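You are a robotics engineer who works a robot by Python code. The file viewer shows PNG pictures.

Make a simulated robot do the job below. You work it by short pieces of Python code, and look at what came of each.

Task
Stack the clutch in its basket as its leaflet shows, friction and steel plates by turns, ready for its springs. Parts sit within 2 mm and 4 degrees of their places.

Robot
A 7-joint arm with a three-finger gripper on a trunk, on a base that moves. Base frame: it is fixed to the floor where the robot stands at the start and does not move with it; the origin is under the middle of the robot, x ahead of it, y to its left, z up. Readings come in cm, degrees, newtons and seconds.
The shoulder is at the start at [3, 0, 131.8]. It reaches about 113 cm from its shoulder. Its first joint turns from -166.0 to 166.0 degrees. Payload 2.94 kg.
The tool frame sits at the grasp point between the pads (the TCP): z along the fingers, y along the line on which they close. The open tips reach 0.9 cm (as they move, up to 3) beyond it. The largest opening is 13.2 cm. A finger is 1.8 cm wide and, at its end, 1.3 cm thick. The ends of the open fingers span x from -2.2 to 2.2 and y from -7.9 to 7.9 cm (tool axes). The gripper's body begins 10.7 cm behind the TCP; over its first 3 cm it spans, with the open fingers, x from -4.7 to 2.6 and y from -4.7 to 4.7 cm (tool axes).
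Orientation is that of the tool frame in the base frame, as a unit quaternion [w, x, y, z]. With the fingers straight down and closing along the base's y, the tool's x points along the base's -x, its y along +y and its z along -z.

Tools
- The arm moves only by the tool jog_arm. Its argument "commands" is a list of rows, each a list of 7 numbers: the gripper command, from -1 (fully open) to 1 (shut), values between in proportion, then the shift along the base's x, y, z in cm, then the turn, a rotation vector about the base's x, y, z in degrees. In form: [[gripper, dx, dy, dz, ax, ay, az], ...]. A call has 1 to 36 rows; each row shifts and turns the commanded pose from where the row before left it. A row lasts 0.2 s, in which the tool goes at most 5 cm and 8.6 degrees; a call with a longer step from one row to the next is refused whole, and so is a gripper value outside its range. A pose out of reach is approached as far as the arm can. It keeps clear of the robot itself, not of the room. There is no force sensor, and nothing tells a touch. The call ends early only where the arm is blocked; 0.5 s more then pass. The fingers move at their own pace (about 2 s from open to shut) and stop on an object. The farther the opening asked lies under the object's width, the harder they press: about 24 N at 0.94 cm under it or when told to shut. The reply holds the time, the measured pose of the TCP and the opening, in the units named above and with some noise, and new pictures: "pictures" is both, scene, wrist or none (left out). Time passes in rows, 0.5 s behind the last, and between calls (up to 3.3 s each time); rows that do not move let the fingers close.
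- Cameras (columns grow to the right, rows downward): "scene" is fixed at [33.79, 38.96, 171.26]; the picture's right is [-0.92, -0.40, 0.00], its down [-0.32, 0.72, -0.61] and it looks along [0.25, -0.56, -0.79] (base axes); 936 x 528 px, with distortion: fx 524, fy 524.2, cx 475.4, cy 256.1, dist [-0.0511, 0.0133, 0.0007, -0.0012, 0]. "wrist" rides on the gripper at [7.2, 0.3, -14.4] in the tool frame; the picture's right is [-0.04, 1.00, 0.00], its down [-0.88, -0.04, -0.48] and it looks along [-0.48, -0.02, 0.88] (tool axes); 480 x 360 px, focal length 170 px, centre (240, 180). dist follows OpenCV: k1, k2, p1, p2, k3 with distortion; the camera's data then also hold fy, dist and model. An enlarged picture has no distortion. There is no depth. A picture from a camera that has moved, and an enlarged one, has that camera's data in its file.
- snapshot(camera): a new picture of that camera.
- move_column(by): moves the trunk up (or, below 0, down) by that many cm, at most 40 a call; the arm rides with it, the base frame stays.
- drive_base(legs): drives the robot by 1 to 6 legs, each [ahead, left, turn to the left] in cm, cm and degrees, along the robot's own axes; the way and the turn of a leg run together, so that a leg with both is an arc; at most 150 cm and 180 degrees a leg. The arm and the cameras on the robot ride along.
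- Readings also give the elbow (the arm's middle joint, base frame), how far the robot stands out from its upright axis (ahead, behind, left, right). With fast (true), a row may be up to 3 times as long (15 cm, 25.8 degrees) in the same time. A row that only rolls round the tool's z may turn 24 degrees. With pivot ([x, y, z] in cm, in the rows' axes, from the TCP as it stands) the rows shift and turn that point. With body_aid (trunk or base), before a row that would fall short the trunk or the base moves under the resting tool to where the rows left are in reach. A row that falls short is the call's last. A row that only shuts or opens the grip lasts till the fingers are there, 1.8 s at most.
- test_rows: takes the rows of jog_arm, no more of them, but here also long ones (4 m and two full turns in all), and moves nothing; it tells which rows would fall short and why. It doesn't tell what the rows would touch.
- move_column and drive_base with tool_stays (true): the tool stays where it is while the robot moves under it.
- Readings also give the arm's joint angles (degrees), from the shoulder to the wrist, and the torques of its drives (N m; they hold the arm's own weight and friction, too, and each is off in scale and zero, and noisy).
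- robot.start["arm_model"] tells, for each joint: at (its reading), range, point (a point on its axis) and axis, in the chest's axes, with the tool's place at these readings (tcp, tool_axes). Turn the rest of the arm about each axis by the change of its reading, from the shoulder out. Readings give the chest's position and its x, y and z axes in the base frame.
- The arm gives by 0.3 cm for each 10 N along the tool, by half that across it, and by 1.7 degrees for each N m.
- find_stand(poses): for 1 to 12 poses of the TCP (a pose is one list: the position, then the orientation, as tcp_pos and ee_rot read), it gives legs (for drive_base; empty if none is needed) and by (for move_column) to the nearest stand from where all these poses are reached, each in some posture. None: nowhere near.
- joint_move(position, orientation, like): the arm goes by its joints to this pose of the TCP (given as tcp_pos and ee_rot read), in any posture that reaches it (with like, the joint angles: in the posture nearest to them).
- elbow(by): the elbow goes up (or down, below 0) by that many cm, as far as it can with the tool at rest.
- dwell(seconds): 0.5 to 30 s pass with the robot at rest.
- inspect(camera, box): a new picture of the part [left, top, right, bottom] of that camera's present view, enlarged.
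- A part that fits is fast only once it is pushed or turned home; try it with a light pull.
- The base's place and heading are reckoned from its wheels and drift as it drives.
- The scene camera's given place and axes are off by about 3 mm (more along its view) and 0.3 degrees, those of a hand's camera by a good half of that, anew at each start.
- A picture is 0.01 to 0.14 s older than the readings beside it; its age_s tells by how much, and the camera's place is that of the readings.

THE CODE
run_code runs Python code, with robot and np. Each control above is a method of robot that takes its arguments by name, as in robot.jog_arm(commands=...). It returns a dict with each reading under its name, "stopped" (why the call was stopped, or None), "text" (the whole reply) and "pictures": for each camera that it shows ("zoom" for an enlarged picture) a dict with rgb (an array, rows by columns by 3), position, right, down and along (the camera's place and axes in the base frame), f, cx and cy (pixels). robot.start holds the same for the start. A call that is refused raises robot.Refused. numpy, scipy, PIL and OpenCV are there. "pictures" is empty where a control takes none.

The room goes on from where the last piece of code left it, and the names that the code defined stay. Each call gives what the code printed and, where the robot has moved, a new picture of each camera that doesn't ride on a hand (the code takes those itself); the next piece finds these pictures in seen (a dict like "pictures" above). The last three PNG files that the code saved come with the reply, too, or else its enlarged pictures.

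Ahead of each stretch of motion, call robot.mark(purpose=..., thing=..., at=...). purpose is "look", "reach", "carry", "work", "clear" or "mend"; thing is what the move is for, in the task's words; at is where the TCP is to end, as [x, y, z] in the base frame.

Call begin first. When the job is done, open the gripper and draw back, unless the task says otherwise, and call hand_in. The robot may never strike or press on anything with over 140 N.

Request:
begin()

```text
The code runs in /workdir/runs/start0.
time_s: 0.0
tcp_pos: [25.83, -45.52, 110.93]
ee_rot: [-0.001, 0.0, 1.0, 0.0]
gripper_width: 13.22
joint angles: [63.5, 10.8, 29.8, 101.4, 0.0, 37.9, -63.6]
joint torques: [-1.85, -23.61, -17.94, -9.66, 0.14, 0.01, 0.1]
elbow: [12.67, -19.51, 168.25]
trunk travel left (down, up): [-38.1, 15.9]
robot x, y, heading: [-0.0, 0.27, -0.2]
stands out: [31.9, 27.0, 27.0, 54.4]
chest position: [0.27, -0.3, 131.67]
chest axes: [[1.0, 0.0, -0.0022], [0.0, 1.0, 0.0025], [0.0022, -0.0025, 1.0]]
at 0 s; pictures: scene
```

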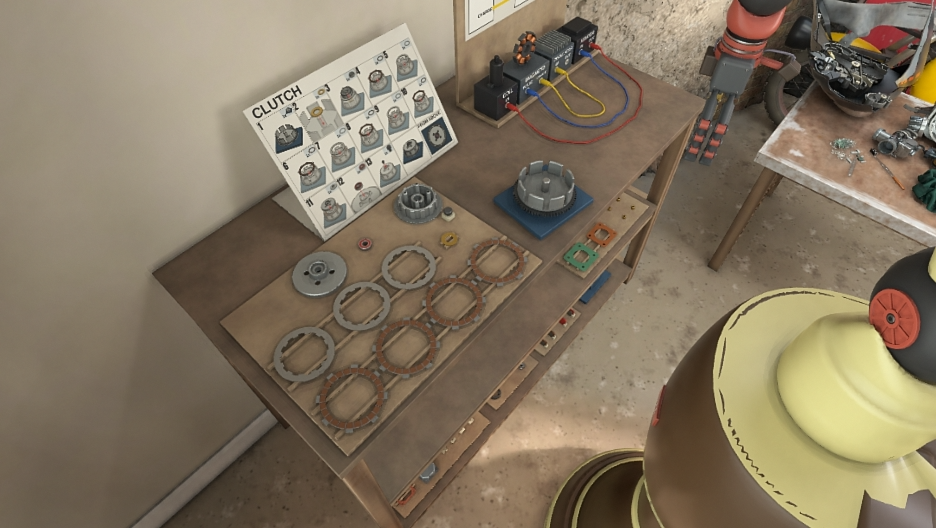

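```python
from PIL import Image
import cv2, json
def save(p,name,s=1):
    im=Image.fromarray(p['rgb'])
    if s!=1: im=im.resize((int(im.width*s),int(im.height*s)),Image.LANCZOS)
    im.save(name)
print(robot.start.keys())
print(robot.start['arm_model'])
print(robot.start['text'])
for k,p in robot.start['pictures'].items(): print(k,{a:b for a,b in p.items() if a!='rgb'})
r=robot.inspect(camera='scene',box=[235,15,470,245]); p=r['pictures']['zoom']; print({a:b for a,b in p.items() if a!='rgb'},p['rgb'].shape)
save(p,'a.png',1.5)
```

```text
dict_keys(['stopped', 'text', 'time_s', 'tcp_pos', 'ee_rot', 'gripper_width', 'joint angles', 'joint torques', 'elbow', 'trunk travel left (down, up)', 'robot x, y, heading', 'stands out', 'chest position', 'chest axes', 'pictures', 'arm_model'])
{'at': [63.53, 10.79, 29.83, 101.37, 0.03, 37.9, -63.56], 'range': [[-164.0, 164.0], [-84.0, 118.0], [-26.0, 95.0], [2.0, 147.0], [-164.0, 164.0], [-115.0, 115.0], [-172.0, 172.0]], 'point': [[2.75, 0.28, -17.69], [2.71, 0.33, 0.11], [4.52, -3.37, 22.09], [12.39, -19.19, 36.41], [17.49, -29.42, 28.6], [25.24, -44.95, 6.54], [25.26, -44.97, -0.46]], 'axis': [[0.0022, -0.0025, -1.0], [0.8952, 0.4457, 0.0009], [0.8952, 0.4457, 0.0009], [0.8952, 0.4457, 0.0009], [0.2762, -0.5531, -0.786], [0.8954, 0.4453, 0.0012], [0.0034, -0.004, -1.0]], 'slides': [False, False, False, False, False, False, False], 'tcp': [25.33, -45.05, -20.26], 'tool_axes': [[-1.0, -0.0001, -0.0034], [0.0, 1.0, -0.004], [0.0034, -0.004, -1.0]]}
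time_s: 0.0
tcp_pos: [25.83, -45.52, 110.93]
ee_rot: [-0.001, 0.0, 1.0, 0.0]
gripper_width: 13.22
joint angles: [63.5, 10.8, 29.8, 101.4, 0.0, 37.9, -63.6]
joint torques: [-1.85, -23.61, -17.94, -9.66, 0.14, 0.01, 0.1]
elbow: [12.67, -19.51, 168.25]
trunk travel left (down, up): [-38.1, 15.9]
robot x, y, heading: [-0.0, 0.27, -0.2]
stands out: [31.9, 27.0, 27.0, 54.4]
chest position: [0.27, -0.3, 131.67]
chest axes: [[1.0, 0.0, -0.0022], [0.0, 1.0, 0.0025], [0.0022, -0.0025, 1.0]]
scene {'position': array([ 33.79,  38.96, 171.26]), 'right': array([-0.916 , -0.4012,  0.    ]), 'down': array([-0.3174,  0.7246, -0.6118]), 'along': array([ 0.2455, -0.5604, -0.791 ]), 'f': 524.0, 'cx': 475.4, 'cy': 256.1, 'fy': 524.2, 'dist': array([-0.0511,  0.0133,  0.0007, -0.0012,  0.    ]), 'model': 'radial', 'age_s': 0.095}
wrist {'position': array([ 18.67, -45.37, 125.42]), 'right': array([0.0436, 0.9991, 0.0017]), 'down': array([ 0.8798, -0.0391,  0.4736]), 'along': array([ 0.4733, -0.0192, -0.8807]), 'f': 170.2, 'cx': 240.0, 'cy': 180.0, 'age_s': 0.096}
{'position': array([ 33.79,  38.96, 171.26]), 'right': array([-0.916 , -0.4012,  0.    ]), 'down': array([-0.3174,  0.7246, -0.6118]), 'along': array([ 0.2455, -0.5604, -0.791 ]), 'f': 1173.0, 'cx': 747.9, 'cy': 550.5, 'age_s': 0.095} (526, 936, 3)
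at 0 s; pictures: a.png
```

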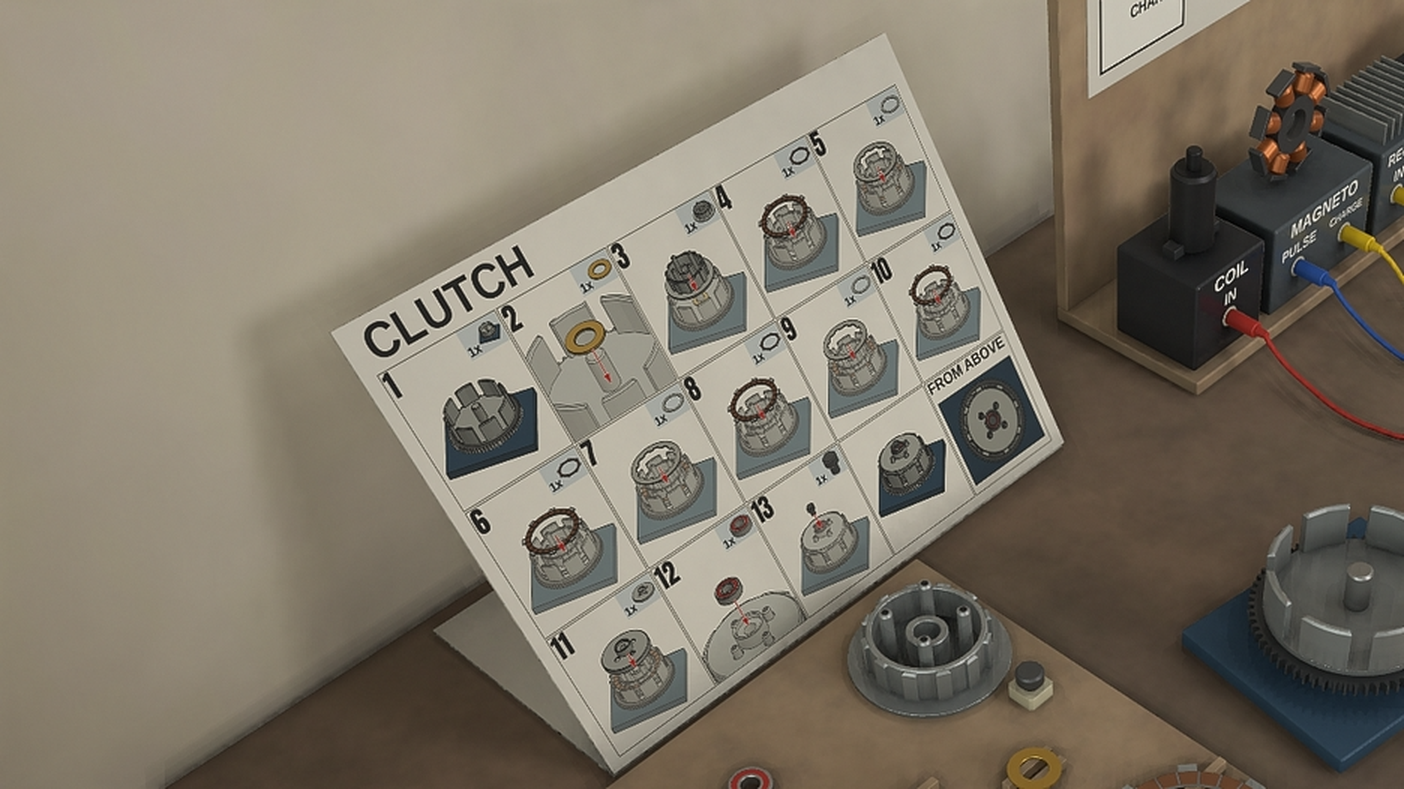

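```python
def zoom(box,name,cam='scene',s=1.5):
    r=robot.inspect(camera=cam,box=box); p=r['pictures']['zoom']; save(p,name,s); return p
z1=zoom([245,85,365,175],'a.png'); z2=zoom([340,40,460,130],'b.png'); z3=zoom([300,140,420,235],'c.png')
```

```text
at 0 s; pictures: a.png, b.png, c.png
```

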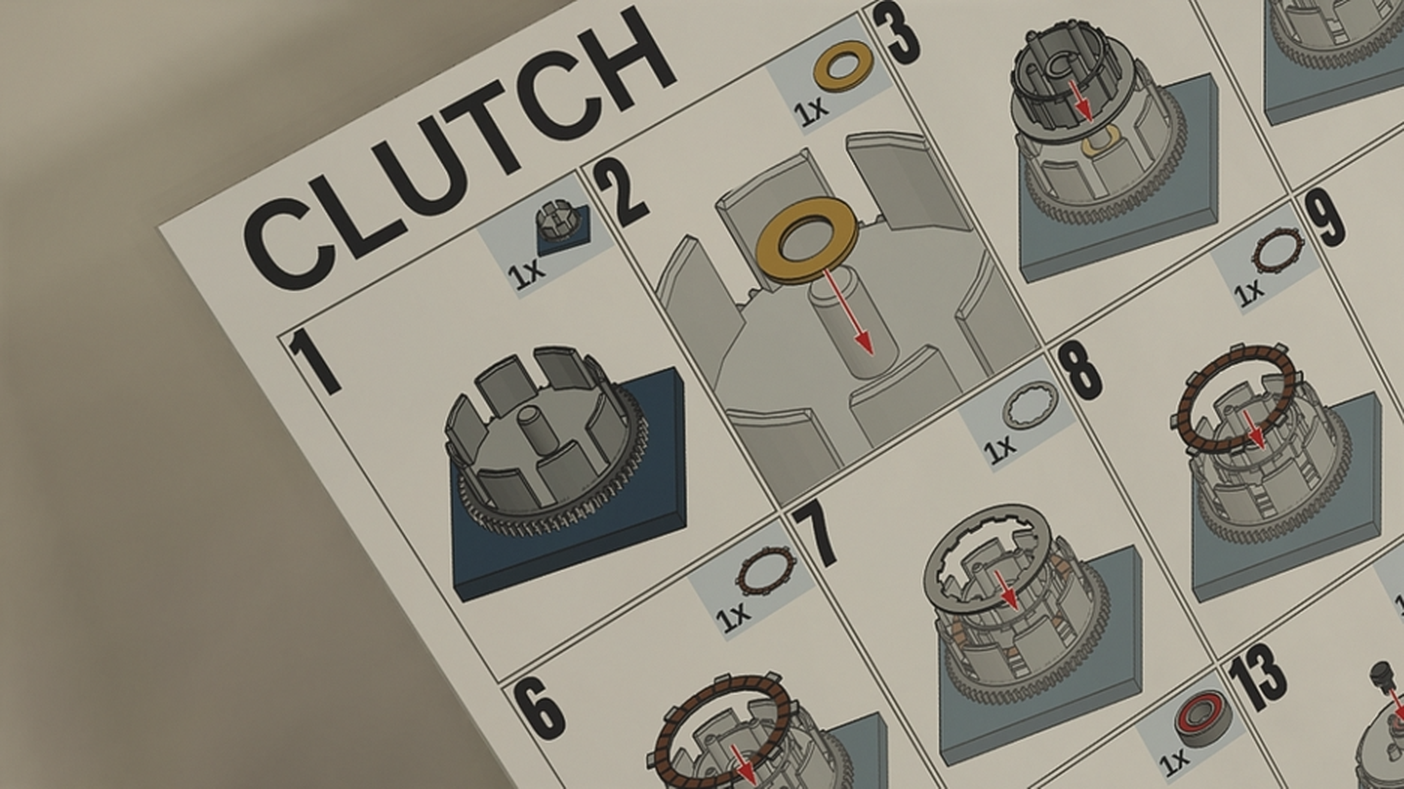

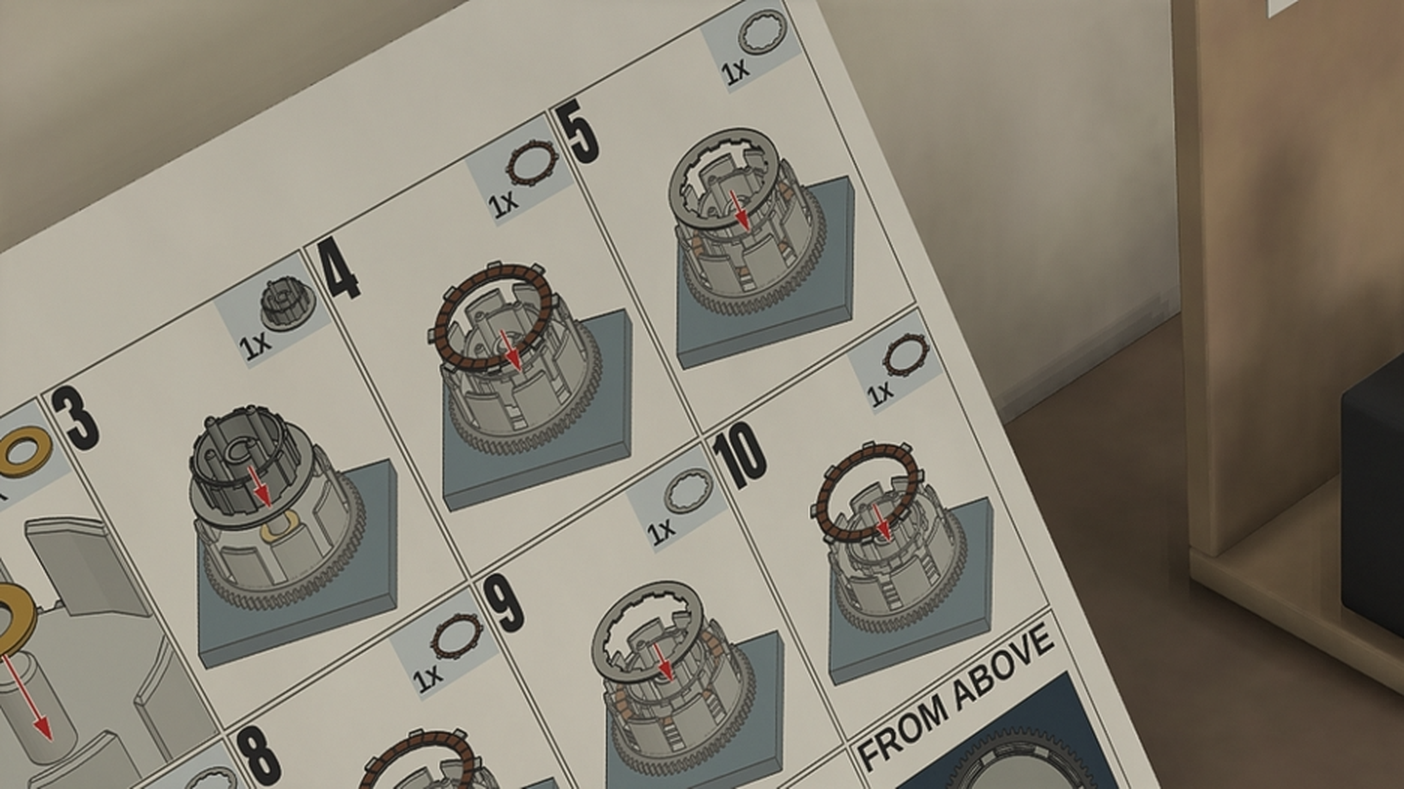

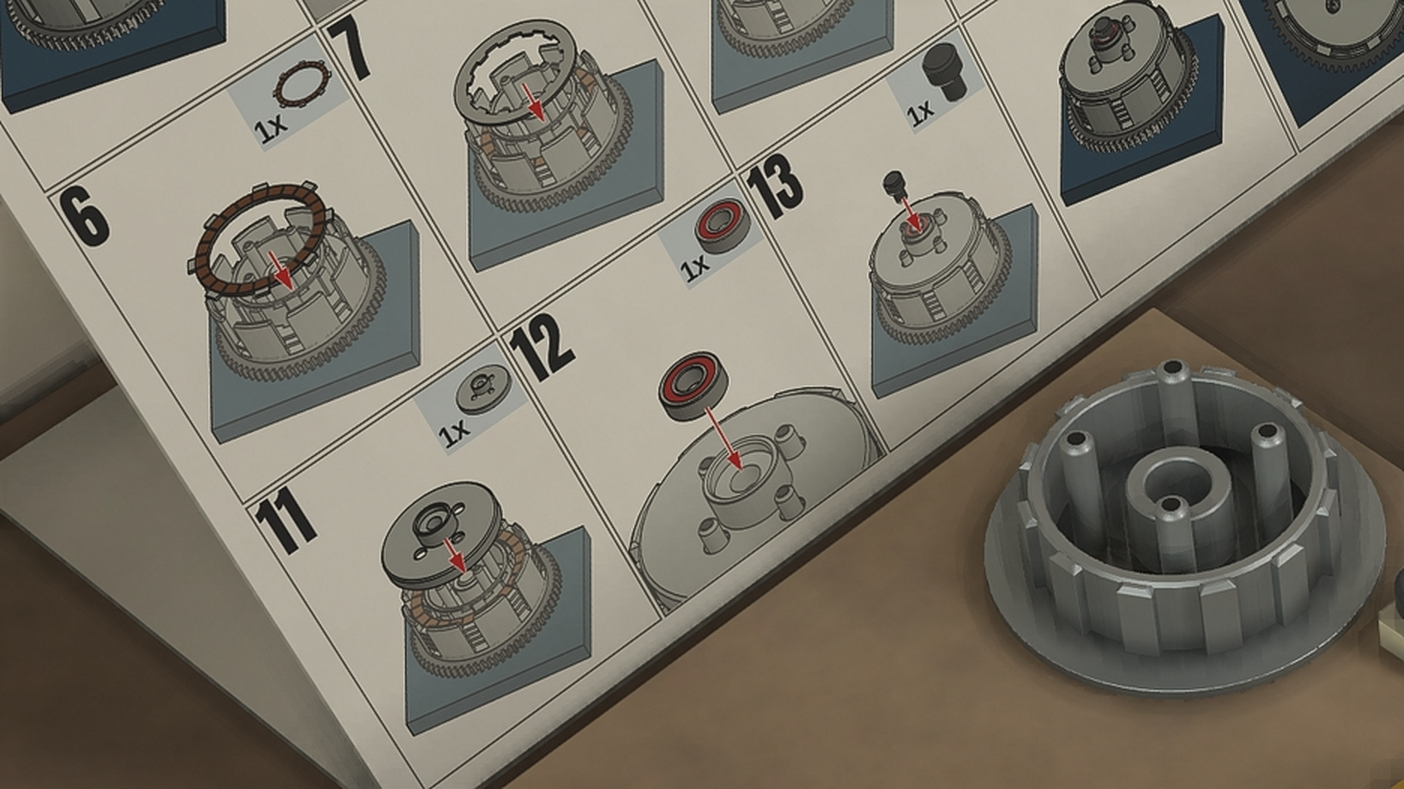

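```python
z4=zoom([380,100,470,175],'a.png'); zb=zoom([475,150,610,240],'b.png'); zh=zoom([350,175,490,260],'c.png')
```

```text
at 0 s; pictures: a.png, b.png, c.png
```

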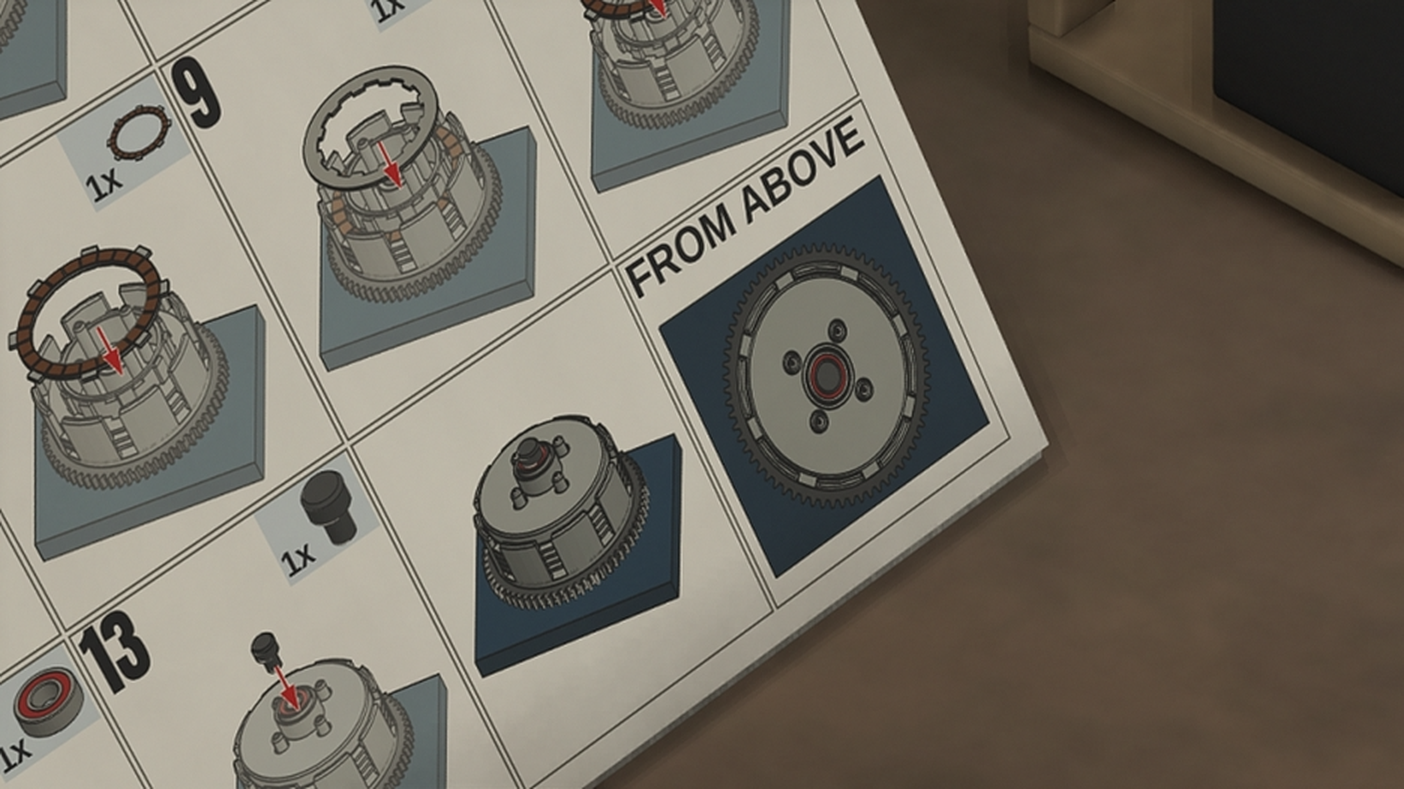

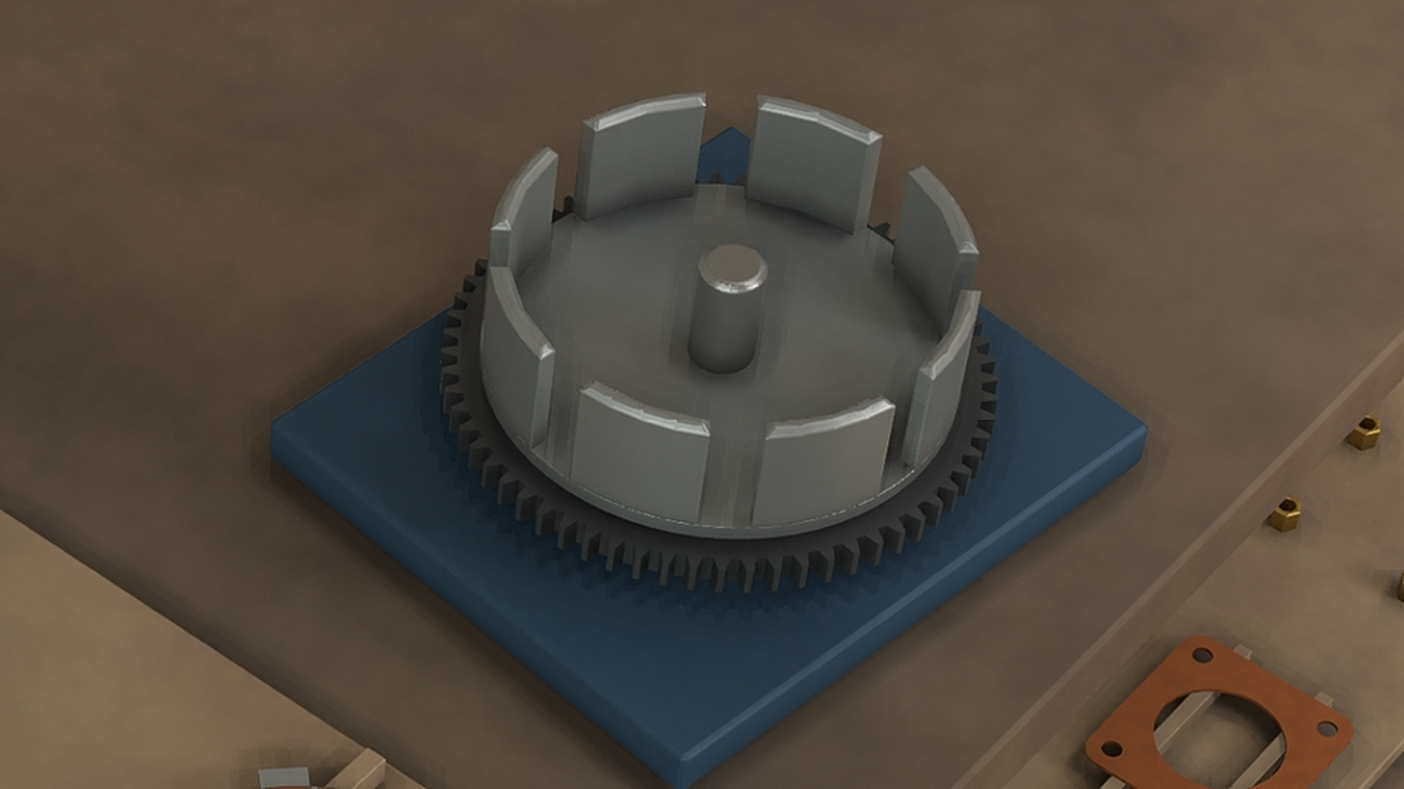

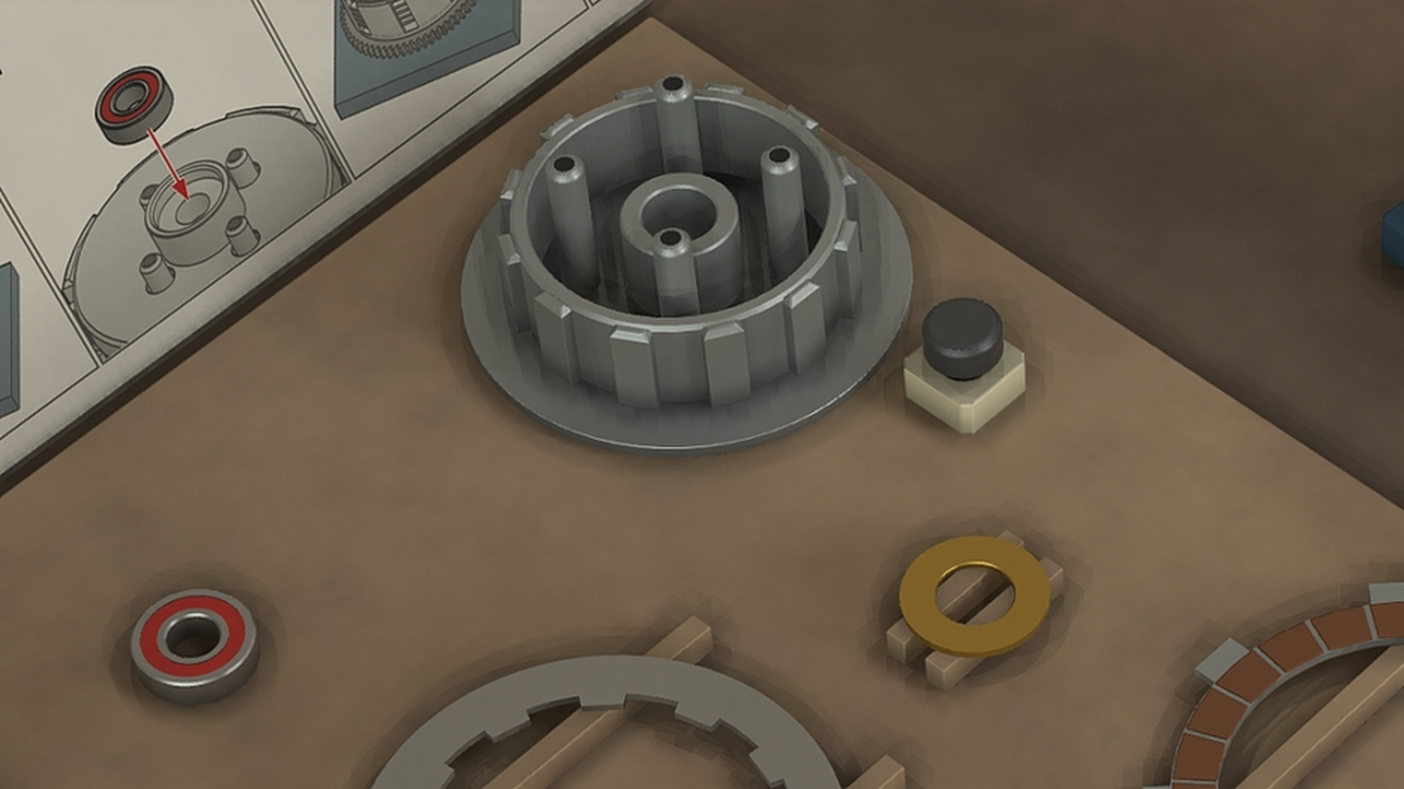

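```python
zp=zoom([265,230,420,325],'a.png'); zq=zoom([385,230,545,335],'b.png'); zr=zoom([255,310,450,435],'c.png')
```

```text
at 0 s; pictures: a.png, b.png, c.png
```

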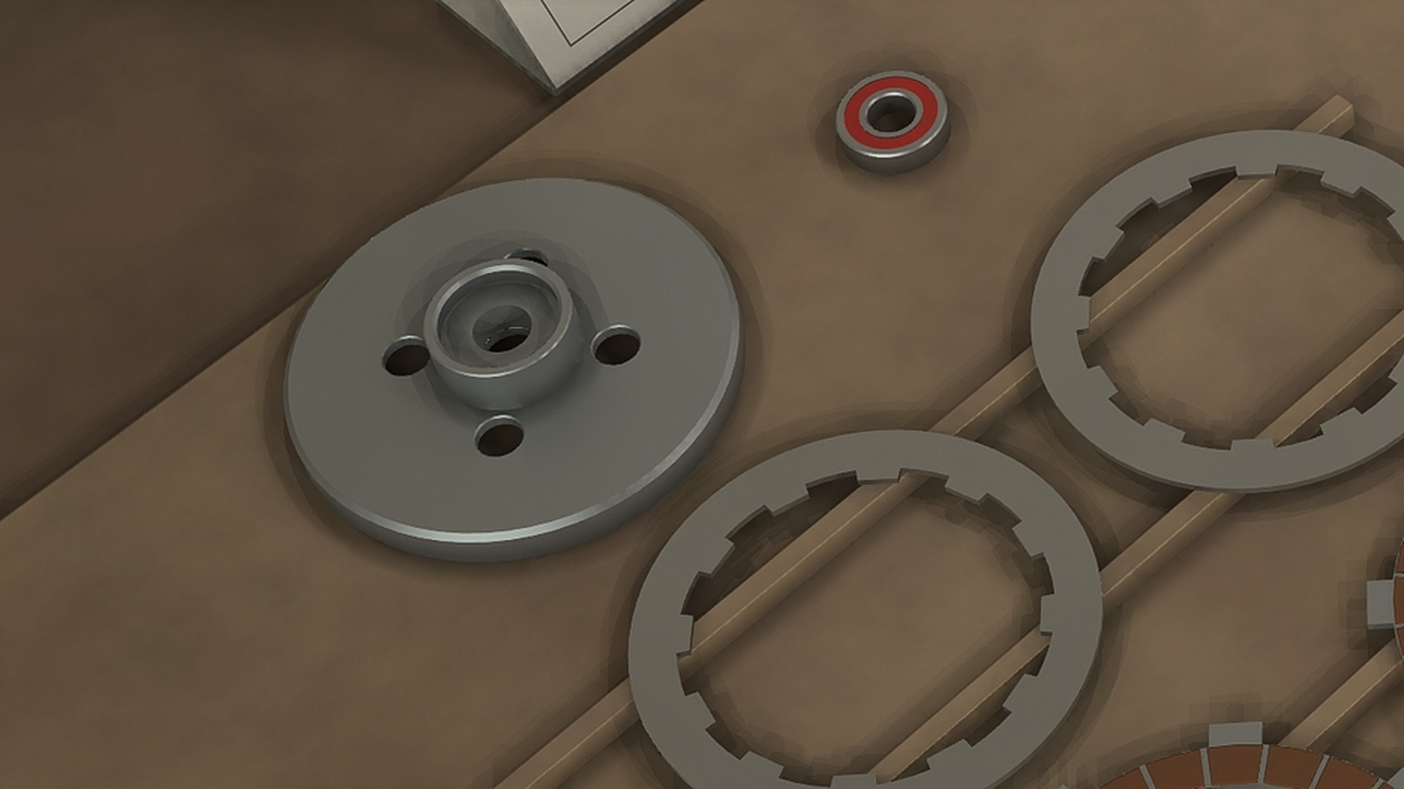

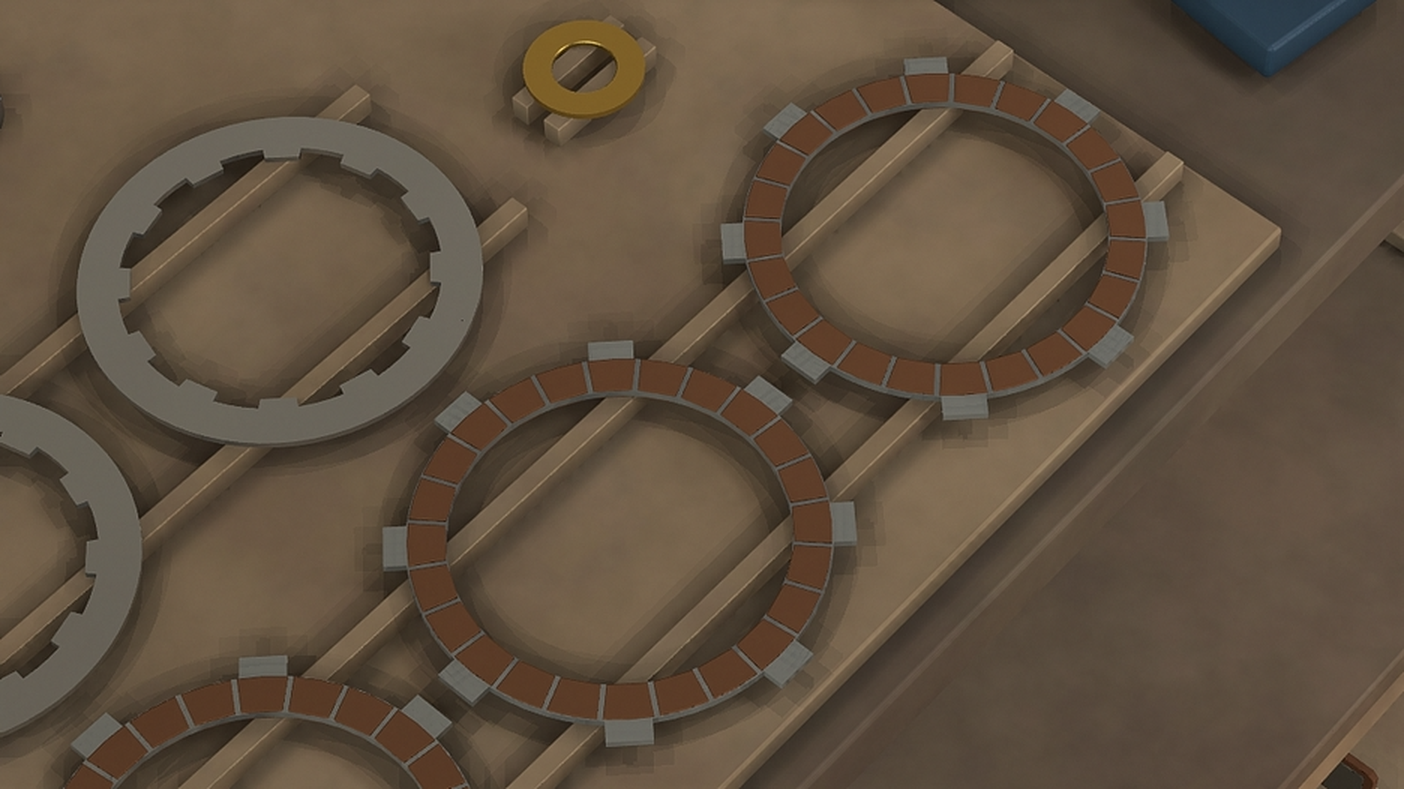

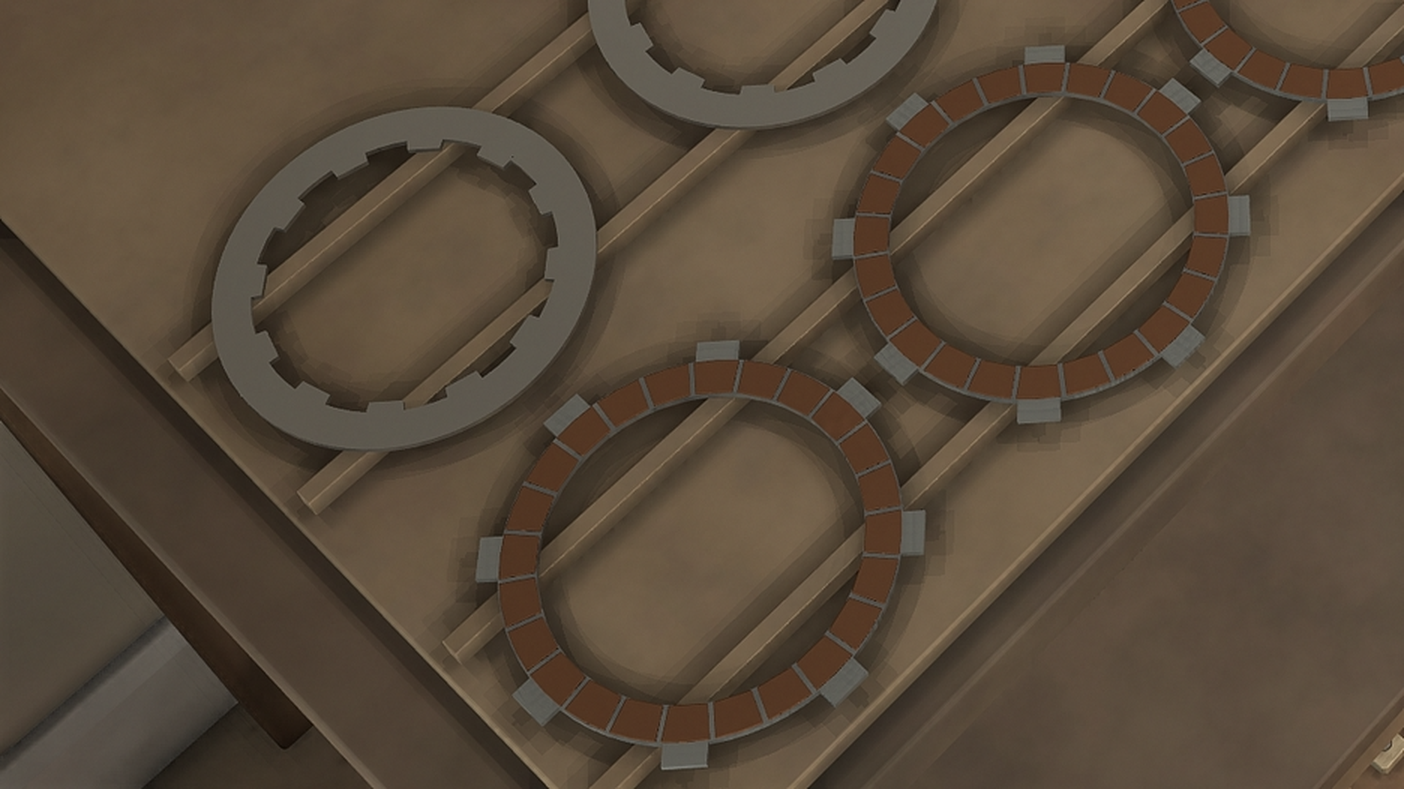

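```python
w0=robot.snapshot(camera='wrist')['pictures']['wrist']; save(w0,'a.png',2.5)
zg=zoom([660,0,800,180],'b.png')
```

```text
at 0 s; pictures: a.png, b.png
```

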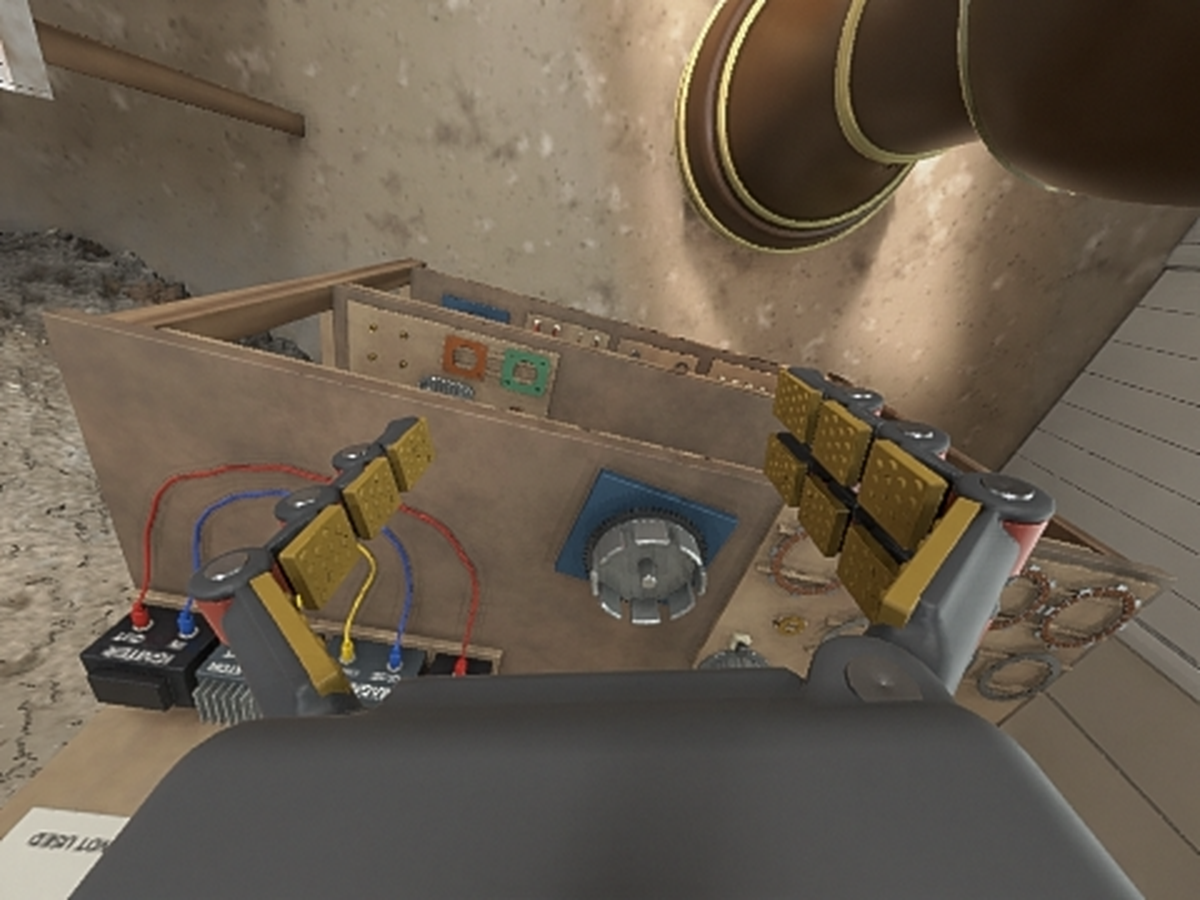

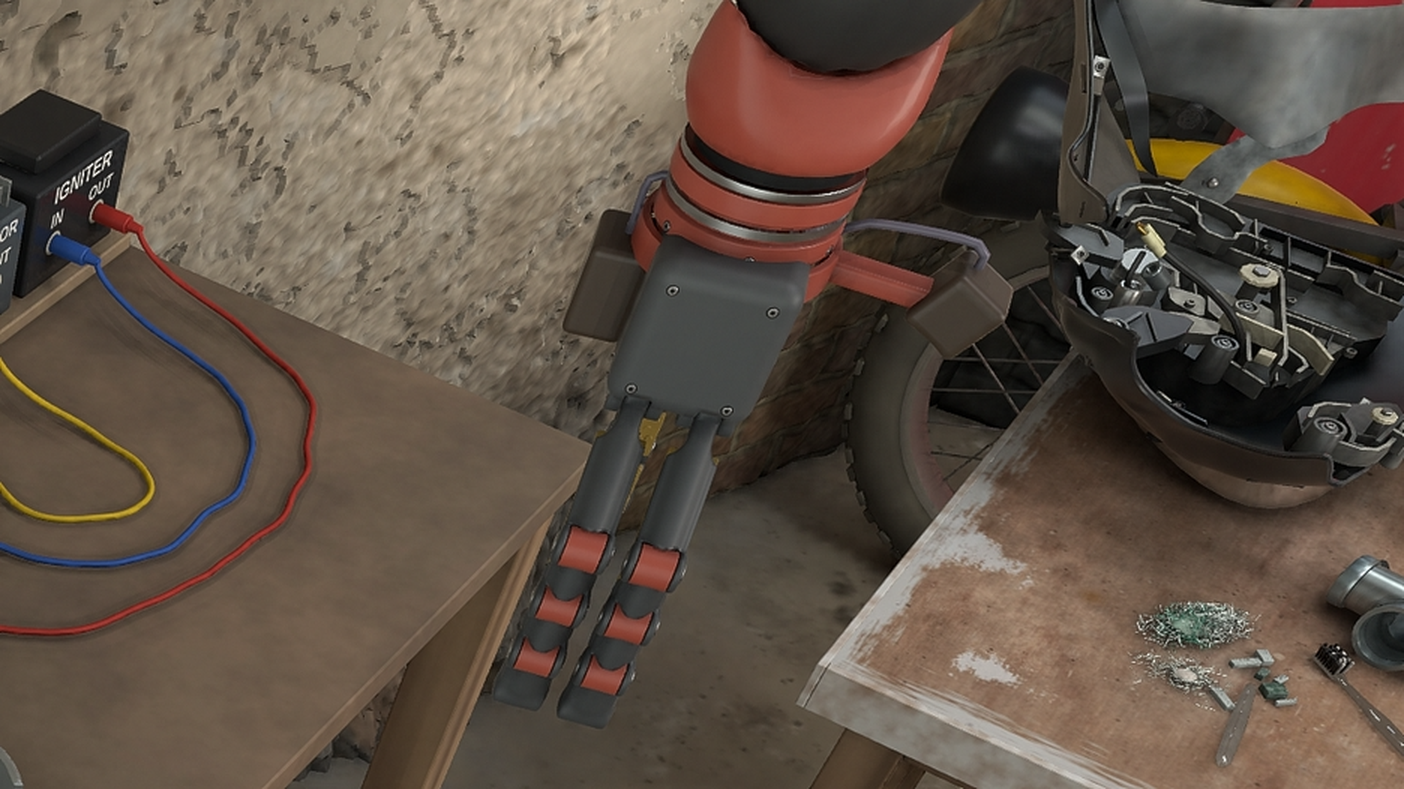

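```python
wb=zoom([215,180,305,256],'a.png','wrist'); wc=zoom([270,200,360,275],'b.png','wrist'); wd=zoom([385,210,475,290],'c.png','wrist')
for p in (wb,wc,wd): print({a:b for a,b in p.items() if a!='rgb'},p['rgb'].shape)
```

```text
{'position': array([ 18.67, -45.37, 125.42]), 'right': array([0.0436, 0.9991, 0.0017]), 'down': array([ 0.8798, -0.0391,  0.4736]), 'along': array([ 0.4733, -0.0192, -0.8807]), 'f': 806.1, 'cx': 145.3, 'cy': -0.0, 'age_s': 0.096} (360, 480, 3)
{'position': array([ 18.67, -45.37, 125.42]), 'right': array([0.0436, 0.9991, 0.0017]), 'down': array([ 0.8798, -0.0391,  0.4736]), 'along': array([ 0.4733, -0.0192, -0.8807]), 'f': 816.9, 'cx': -120.0, 'cy': -96.0, 'age_s': 0.096} (360, 480, 3)
{'position': array([ 18.67, -45.37, 125.42]), 'right': array([0.0436, 0.9991, 0.0017]), 'down': array([ 0.8798, -0.0391,  0.4736]), 'along': array([ 0.4733, -0.0192, -0.8807]), 'f': 765.8, 'cx': -600.0, 'cy': -135.0, 'age_s': 0.096} (360, 480, 3)
at 0 s; pictures: a.png, b.png, c.png
```

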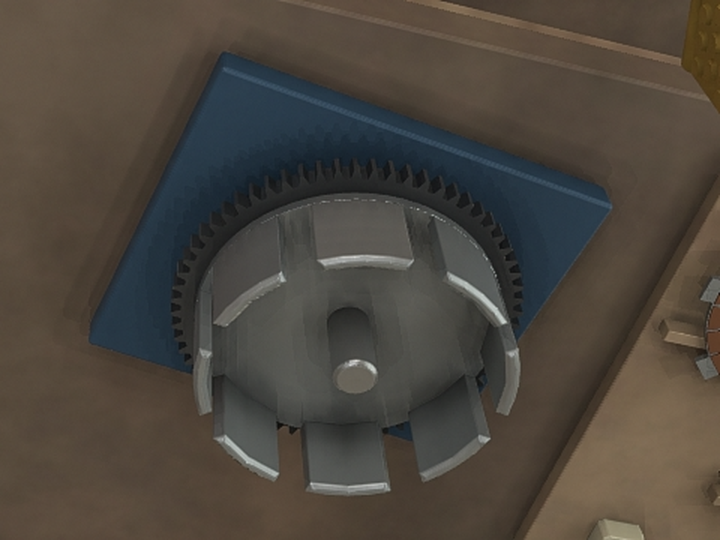

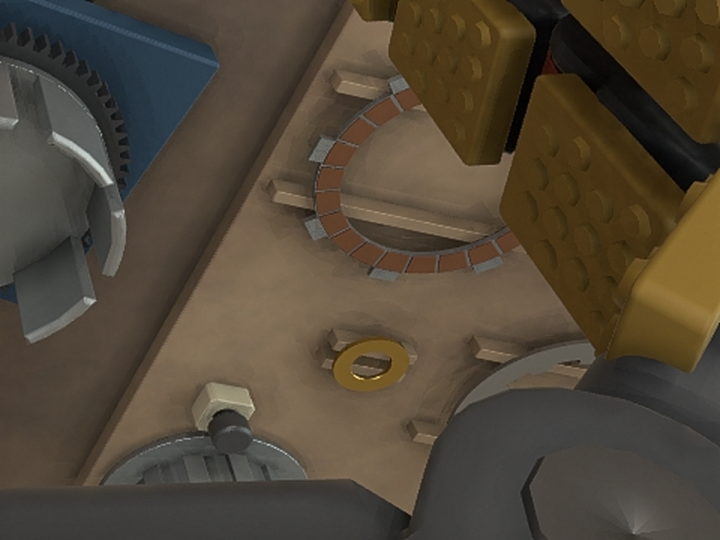

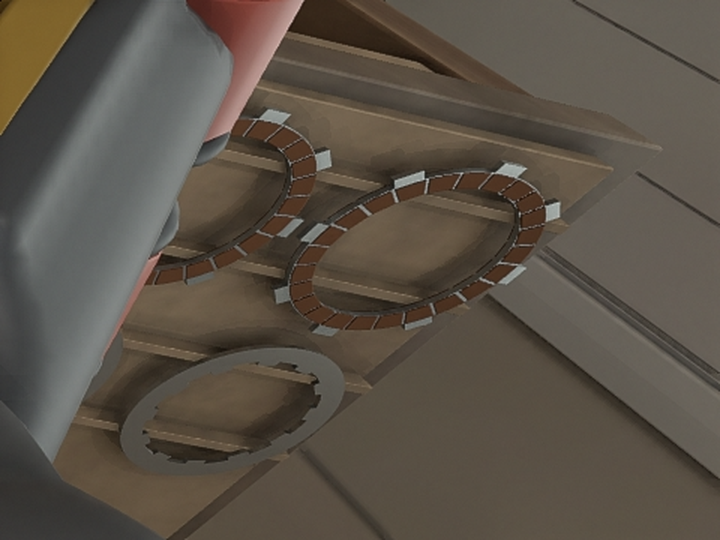

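```python
from scipy.spatial.transform import Rotation as Rot
from scipy.optimize import least_squares
from scipy import ndimage as ndi
def camR(p):
    M=np.array([p['right'],p['down'],p['along']],float)
    U,S,Vt=np.linalg.svd(M); return U@Vt
def ray(p,u,v,s=1):
    # u,v in displayed (scaled) image coords, continuous, origin at the corner
    d=np.array([(u/s-p['cx'])/p['f'],(v/s-p['cy'])/p['f'],1.0])
    d=camR(p).T@d; return np.array(p['position'],float),d/np.linalg.norm(d)
def proj(p,X):
    X=np.atleast_2d(X); c=(X-p['position'])@camR(p).T
    return np.c_[c[:,0]/c[:,2]*p['f']+p['cx'],c[:,1]/c[:,2]*p['f']+p['cy']]
def onz(p,u,v,z,s=1):
    o,d=ray(p,u,v,s); return o+d*(z-o[2])/d[2]
def tri(*rs):
    A=np.zeros((3,3));b=np.zeros(3)
    for o,d in rs:
        M=np.eye(3)-np.outer(d,d);A+=M;b+=M@o
    X=np.linalg.solve(A,b)
    return X,[round(float(np.linalg.norm(np.cross(X-o,d))),3) for o,d in rs]
np.set_printoptions(precision=3,suppress=True,linewidth=150)
print('shaft',tri(ray(zb,733.5,264,1.5),ray(wb,356,377,1.5)))
print('washer',tri(ray(zh,975,592,1.5),ray(wc,371.5,365.5,1.5)))
print('plunger',tri(ray(zh,962,322,1.5),ray(wc,232,437,1.5)))
print('blue corner',tri(ray(zb,1147,428,1.5),ray(wb,223,66,1.5)))
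print('blue corner',tri(ray(zb,682,760,1.5),ray(wb,610,208,1.5)))
print('blue corner',tri(ray(zb,733,128,1.5),ray(wb,90,342,1.5)))
print('fric4',tri(ray(zr,699,550,1.5),ray(wd,418,250,1.5)))
```

```text
shaft (array([ 52.478, -41.699,  92.601]), [0.082, 0.082])
washer (array([ 66.511, -22.35 ,  87.45 ]), [0.073, 0.073])
plunger (array([ 69.752, -28.644,  88.59 ]), [0.155, 0.155])
blue corner (array([ 42.23 , -46.165,  86.895]), [0.055, 0.055])
blue corner (array([ 49.501, -30.992,  86.882]), [0.009, 0.009])
blue corner (array([ 55.544, -52.371,  87.084]), [0.038, 0.038])
fric4 (array([66.598, 15.622, 87.477]), [0.183, 0.183])
at 0 s; pictures: none, as the robot has not moved
```

```python
from PIL import ImageDraw
S0=robot.start['pictures']['scene']
def proj_raw(p,X):
    X=np.atleast_2d(X); c=(X-p['position'])@camR(p).T
    x=c[:,0]/c[:,2];y=c[:,1]/c[:,2]
    if 'dist' in p:
        k1,k2,p1,p2,k3=p['dist'];r2=x*x+y*y;f=1+k1*r2+k2*r2*r2+k3*r2**3
        x,y=x*f+2*p1*x*y+p2*(r2+2*x*x),y*f+p1*(r2+2*y*y)+2*p2*x*y
    return np.c_[x*p['f']+p['cx'],y*p.get('fy',p['f'])+p['cy']]
def szoom(X,half=44):
    u,v=proj_raw(S0,X)[0]; w=half*936/528
    box=[int(round(u-w)),int(round(v-half)),int(round(u+w)),int(round(v+half))]
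    box=[max(0,box[0]),max(0,box[1]),min(936,box[2]),min(528,box[3])]
    return robot.inspect(camera='scene',box=box)['pictures']['zoom']
def samp(p,uv,img=None):
    img=p['rgb'] if img is None else img
    if img.ndim==2: return ndi.map_coordinates(img.astype(float),[uv[:,1]-.5,uv[:,0]-.5],order=1,mode='nearest')
    return np.stack([ndi.map_coordinates(img[:,:,i].astype(float),[uv[:,1]-.5,uv[:,0]-.5],order=1,mode='nearest') for i in range(3)],-1)
def ortho(p,c,z,half=7.5,n=750,grid=True,gain=1.4):
    # picture: right = +x, up = +y
    t=(np.arange(n)+.5)/n*2*half-half
    X,Y=np.meshgrid(c[0]+t,c[1]-t)
    uv=proj(p,np.c_[X.ravel(),Y.ravel(),np.full(n*n,z)])
    im=cv2.remap(p['rgb'],(uv[:,0]-.5).reshape(n,n).astype('f4'),(uv[:,1]-.5).reshape(n,n).astype('f4'),cv2.INTER_CUBIC)
    im=Image.fromarray(np.clip(im*gain,0,255).astype('u1'))
    if grid:
        d=ImageDraw.Draw(im)
        for i in range(-int(half),int(half)+1):
            for j in range(-int(half),int(half)+1):
                a=(i+half)/2/half*n;b=(j+half)/2/half*n
                k=5 if i==0 and j==0 else 1
                d.line([a-k,b,a+k,b],fill=(0,255,0));d.line([a,b-k,a,b+k],fill=(0,255,0))
    return im
def hcat(ims,name):
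    W=sum(i.width for i in ims);H=max(i.height for i in ims);o=Image.new('RGB',(W,H));x=0
    for i in ims:o.paste(i,(x,0));x+=i.width
    o.save(name)
P={}
P['f1']=onz(zq,944,235,87.45,1.5);P['f2']=onz(zq,619,537,87.45,1.5);P['f3']=onz(zr,1041,230,87.45,1.5);P['f4']=onz(zr,699,550,87.45,1.5)
P['s1']=onz(zq,280,278,87.45,1.5);P['s2']=onz(zp,865,625,87.45,1.5);P['s3']=onz(zr,404,276,87.45,1.5)
P['pp']=onz(zp,512,355,87.5,1.5);P['hub']=onz(zh,686,280,87,1.5);P['bear']=onz(zh,193,637,87.3,1.5)
P['wash']=np.array([66.5,-22.35,87.45]);P['plug']=np.array([69.75,-28.64,88.6]);P['bask']=np.array([52.48,-41.7,91])
for k in P: print(k,P[k])
Z={k:szoom(P[k]) for k in P}
hcat([ortho(Z['f1'],P['f1'],87.45),ortho(Z['s1'],P['s1'],87.45)],'a.png')
hcat([ortho(Z['bask'],P['bask'],92.6),ortho(wb,P['bask'],92.6)],'b.png')
```

```text
f1 [ 55.242 -20.972  87.45 ]
f2 [59.148 -8.808 87.45 ]
f3 [62.921  3.341 87.45 ]
f4 [66.79  15.524 87.45 ]
s1 [ 70.842 -12.576  87.45 ]
s2 [74.718 -0.996 87.45 ]
s3 [78.838 11.907 87.45 ]
pp [86.412 -4.149 87.5  ]
hub [ 77.186 -28.689  87.   ]
bear [ 82.074 -14.337  87.3  ]
wash [ 66.5  -22.35  87.45]
plug [ 69.75 -28.64  88.6 ]
bask [ 52.48 -41.7   91.  ]
at 0 s; pictures: a.png, b.png
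```

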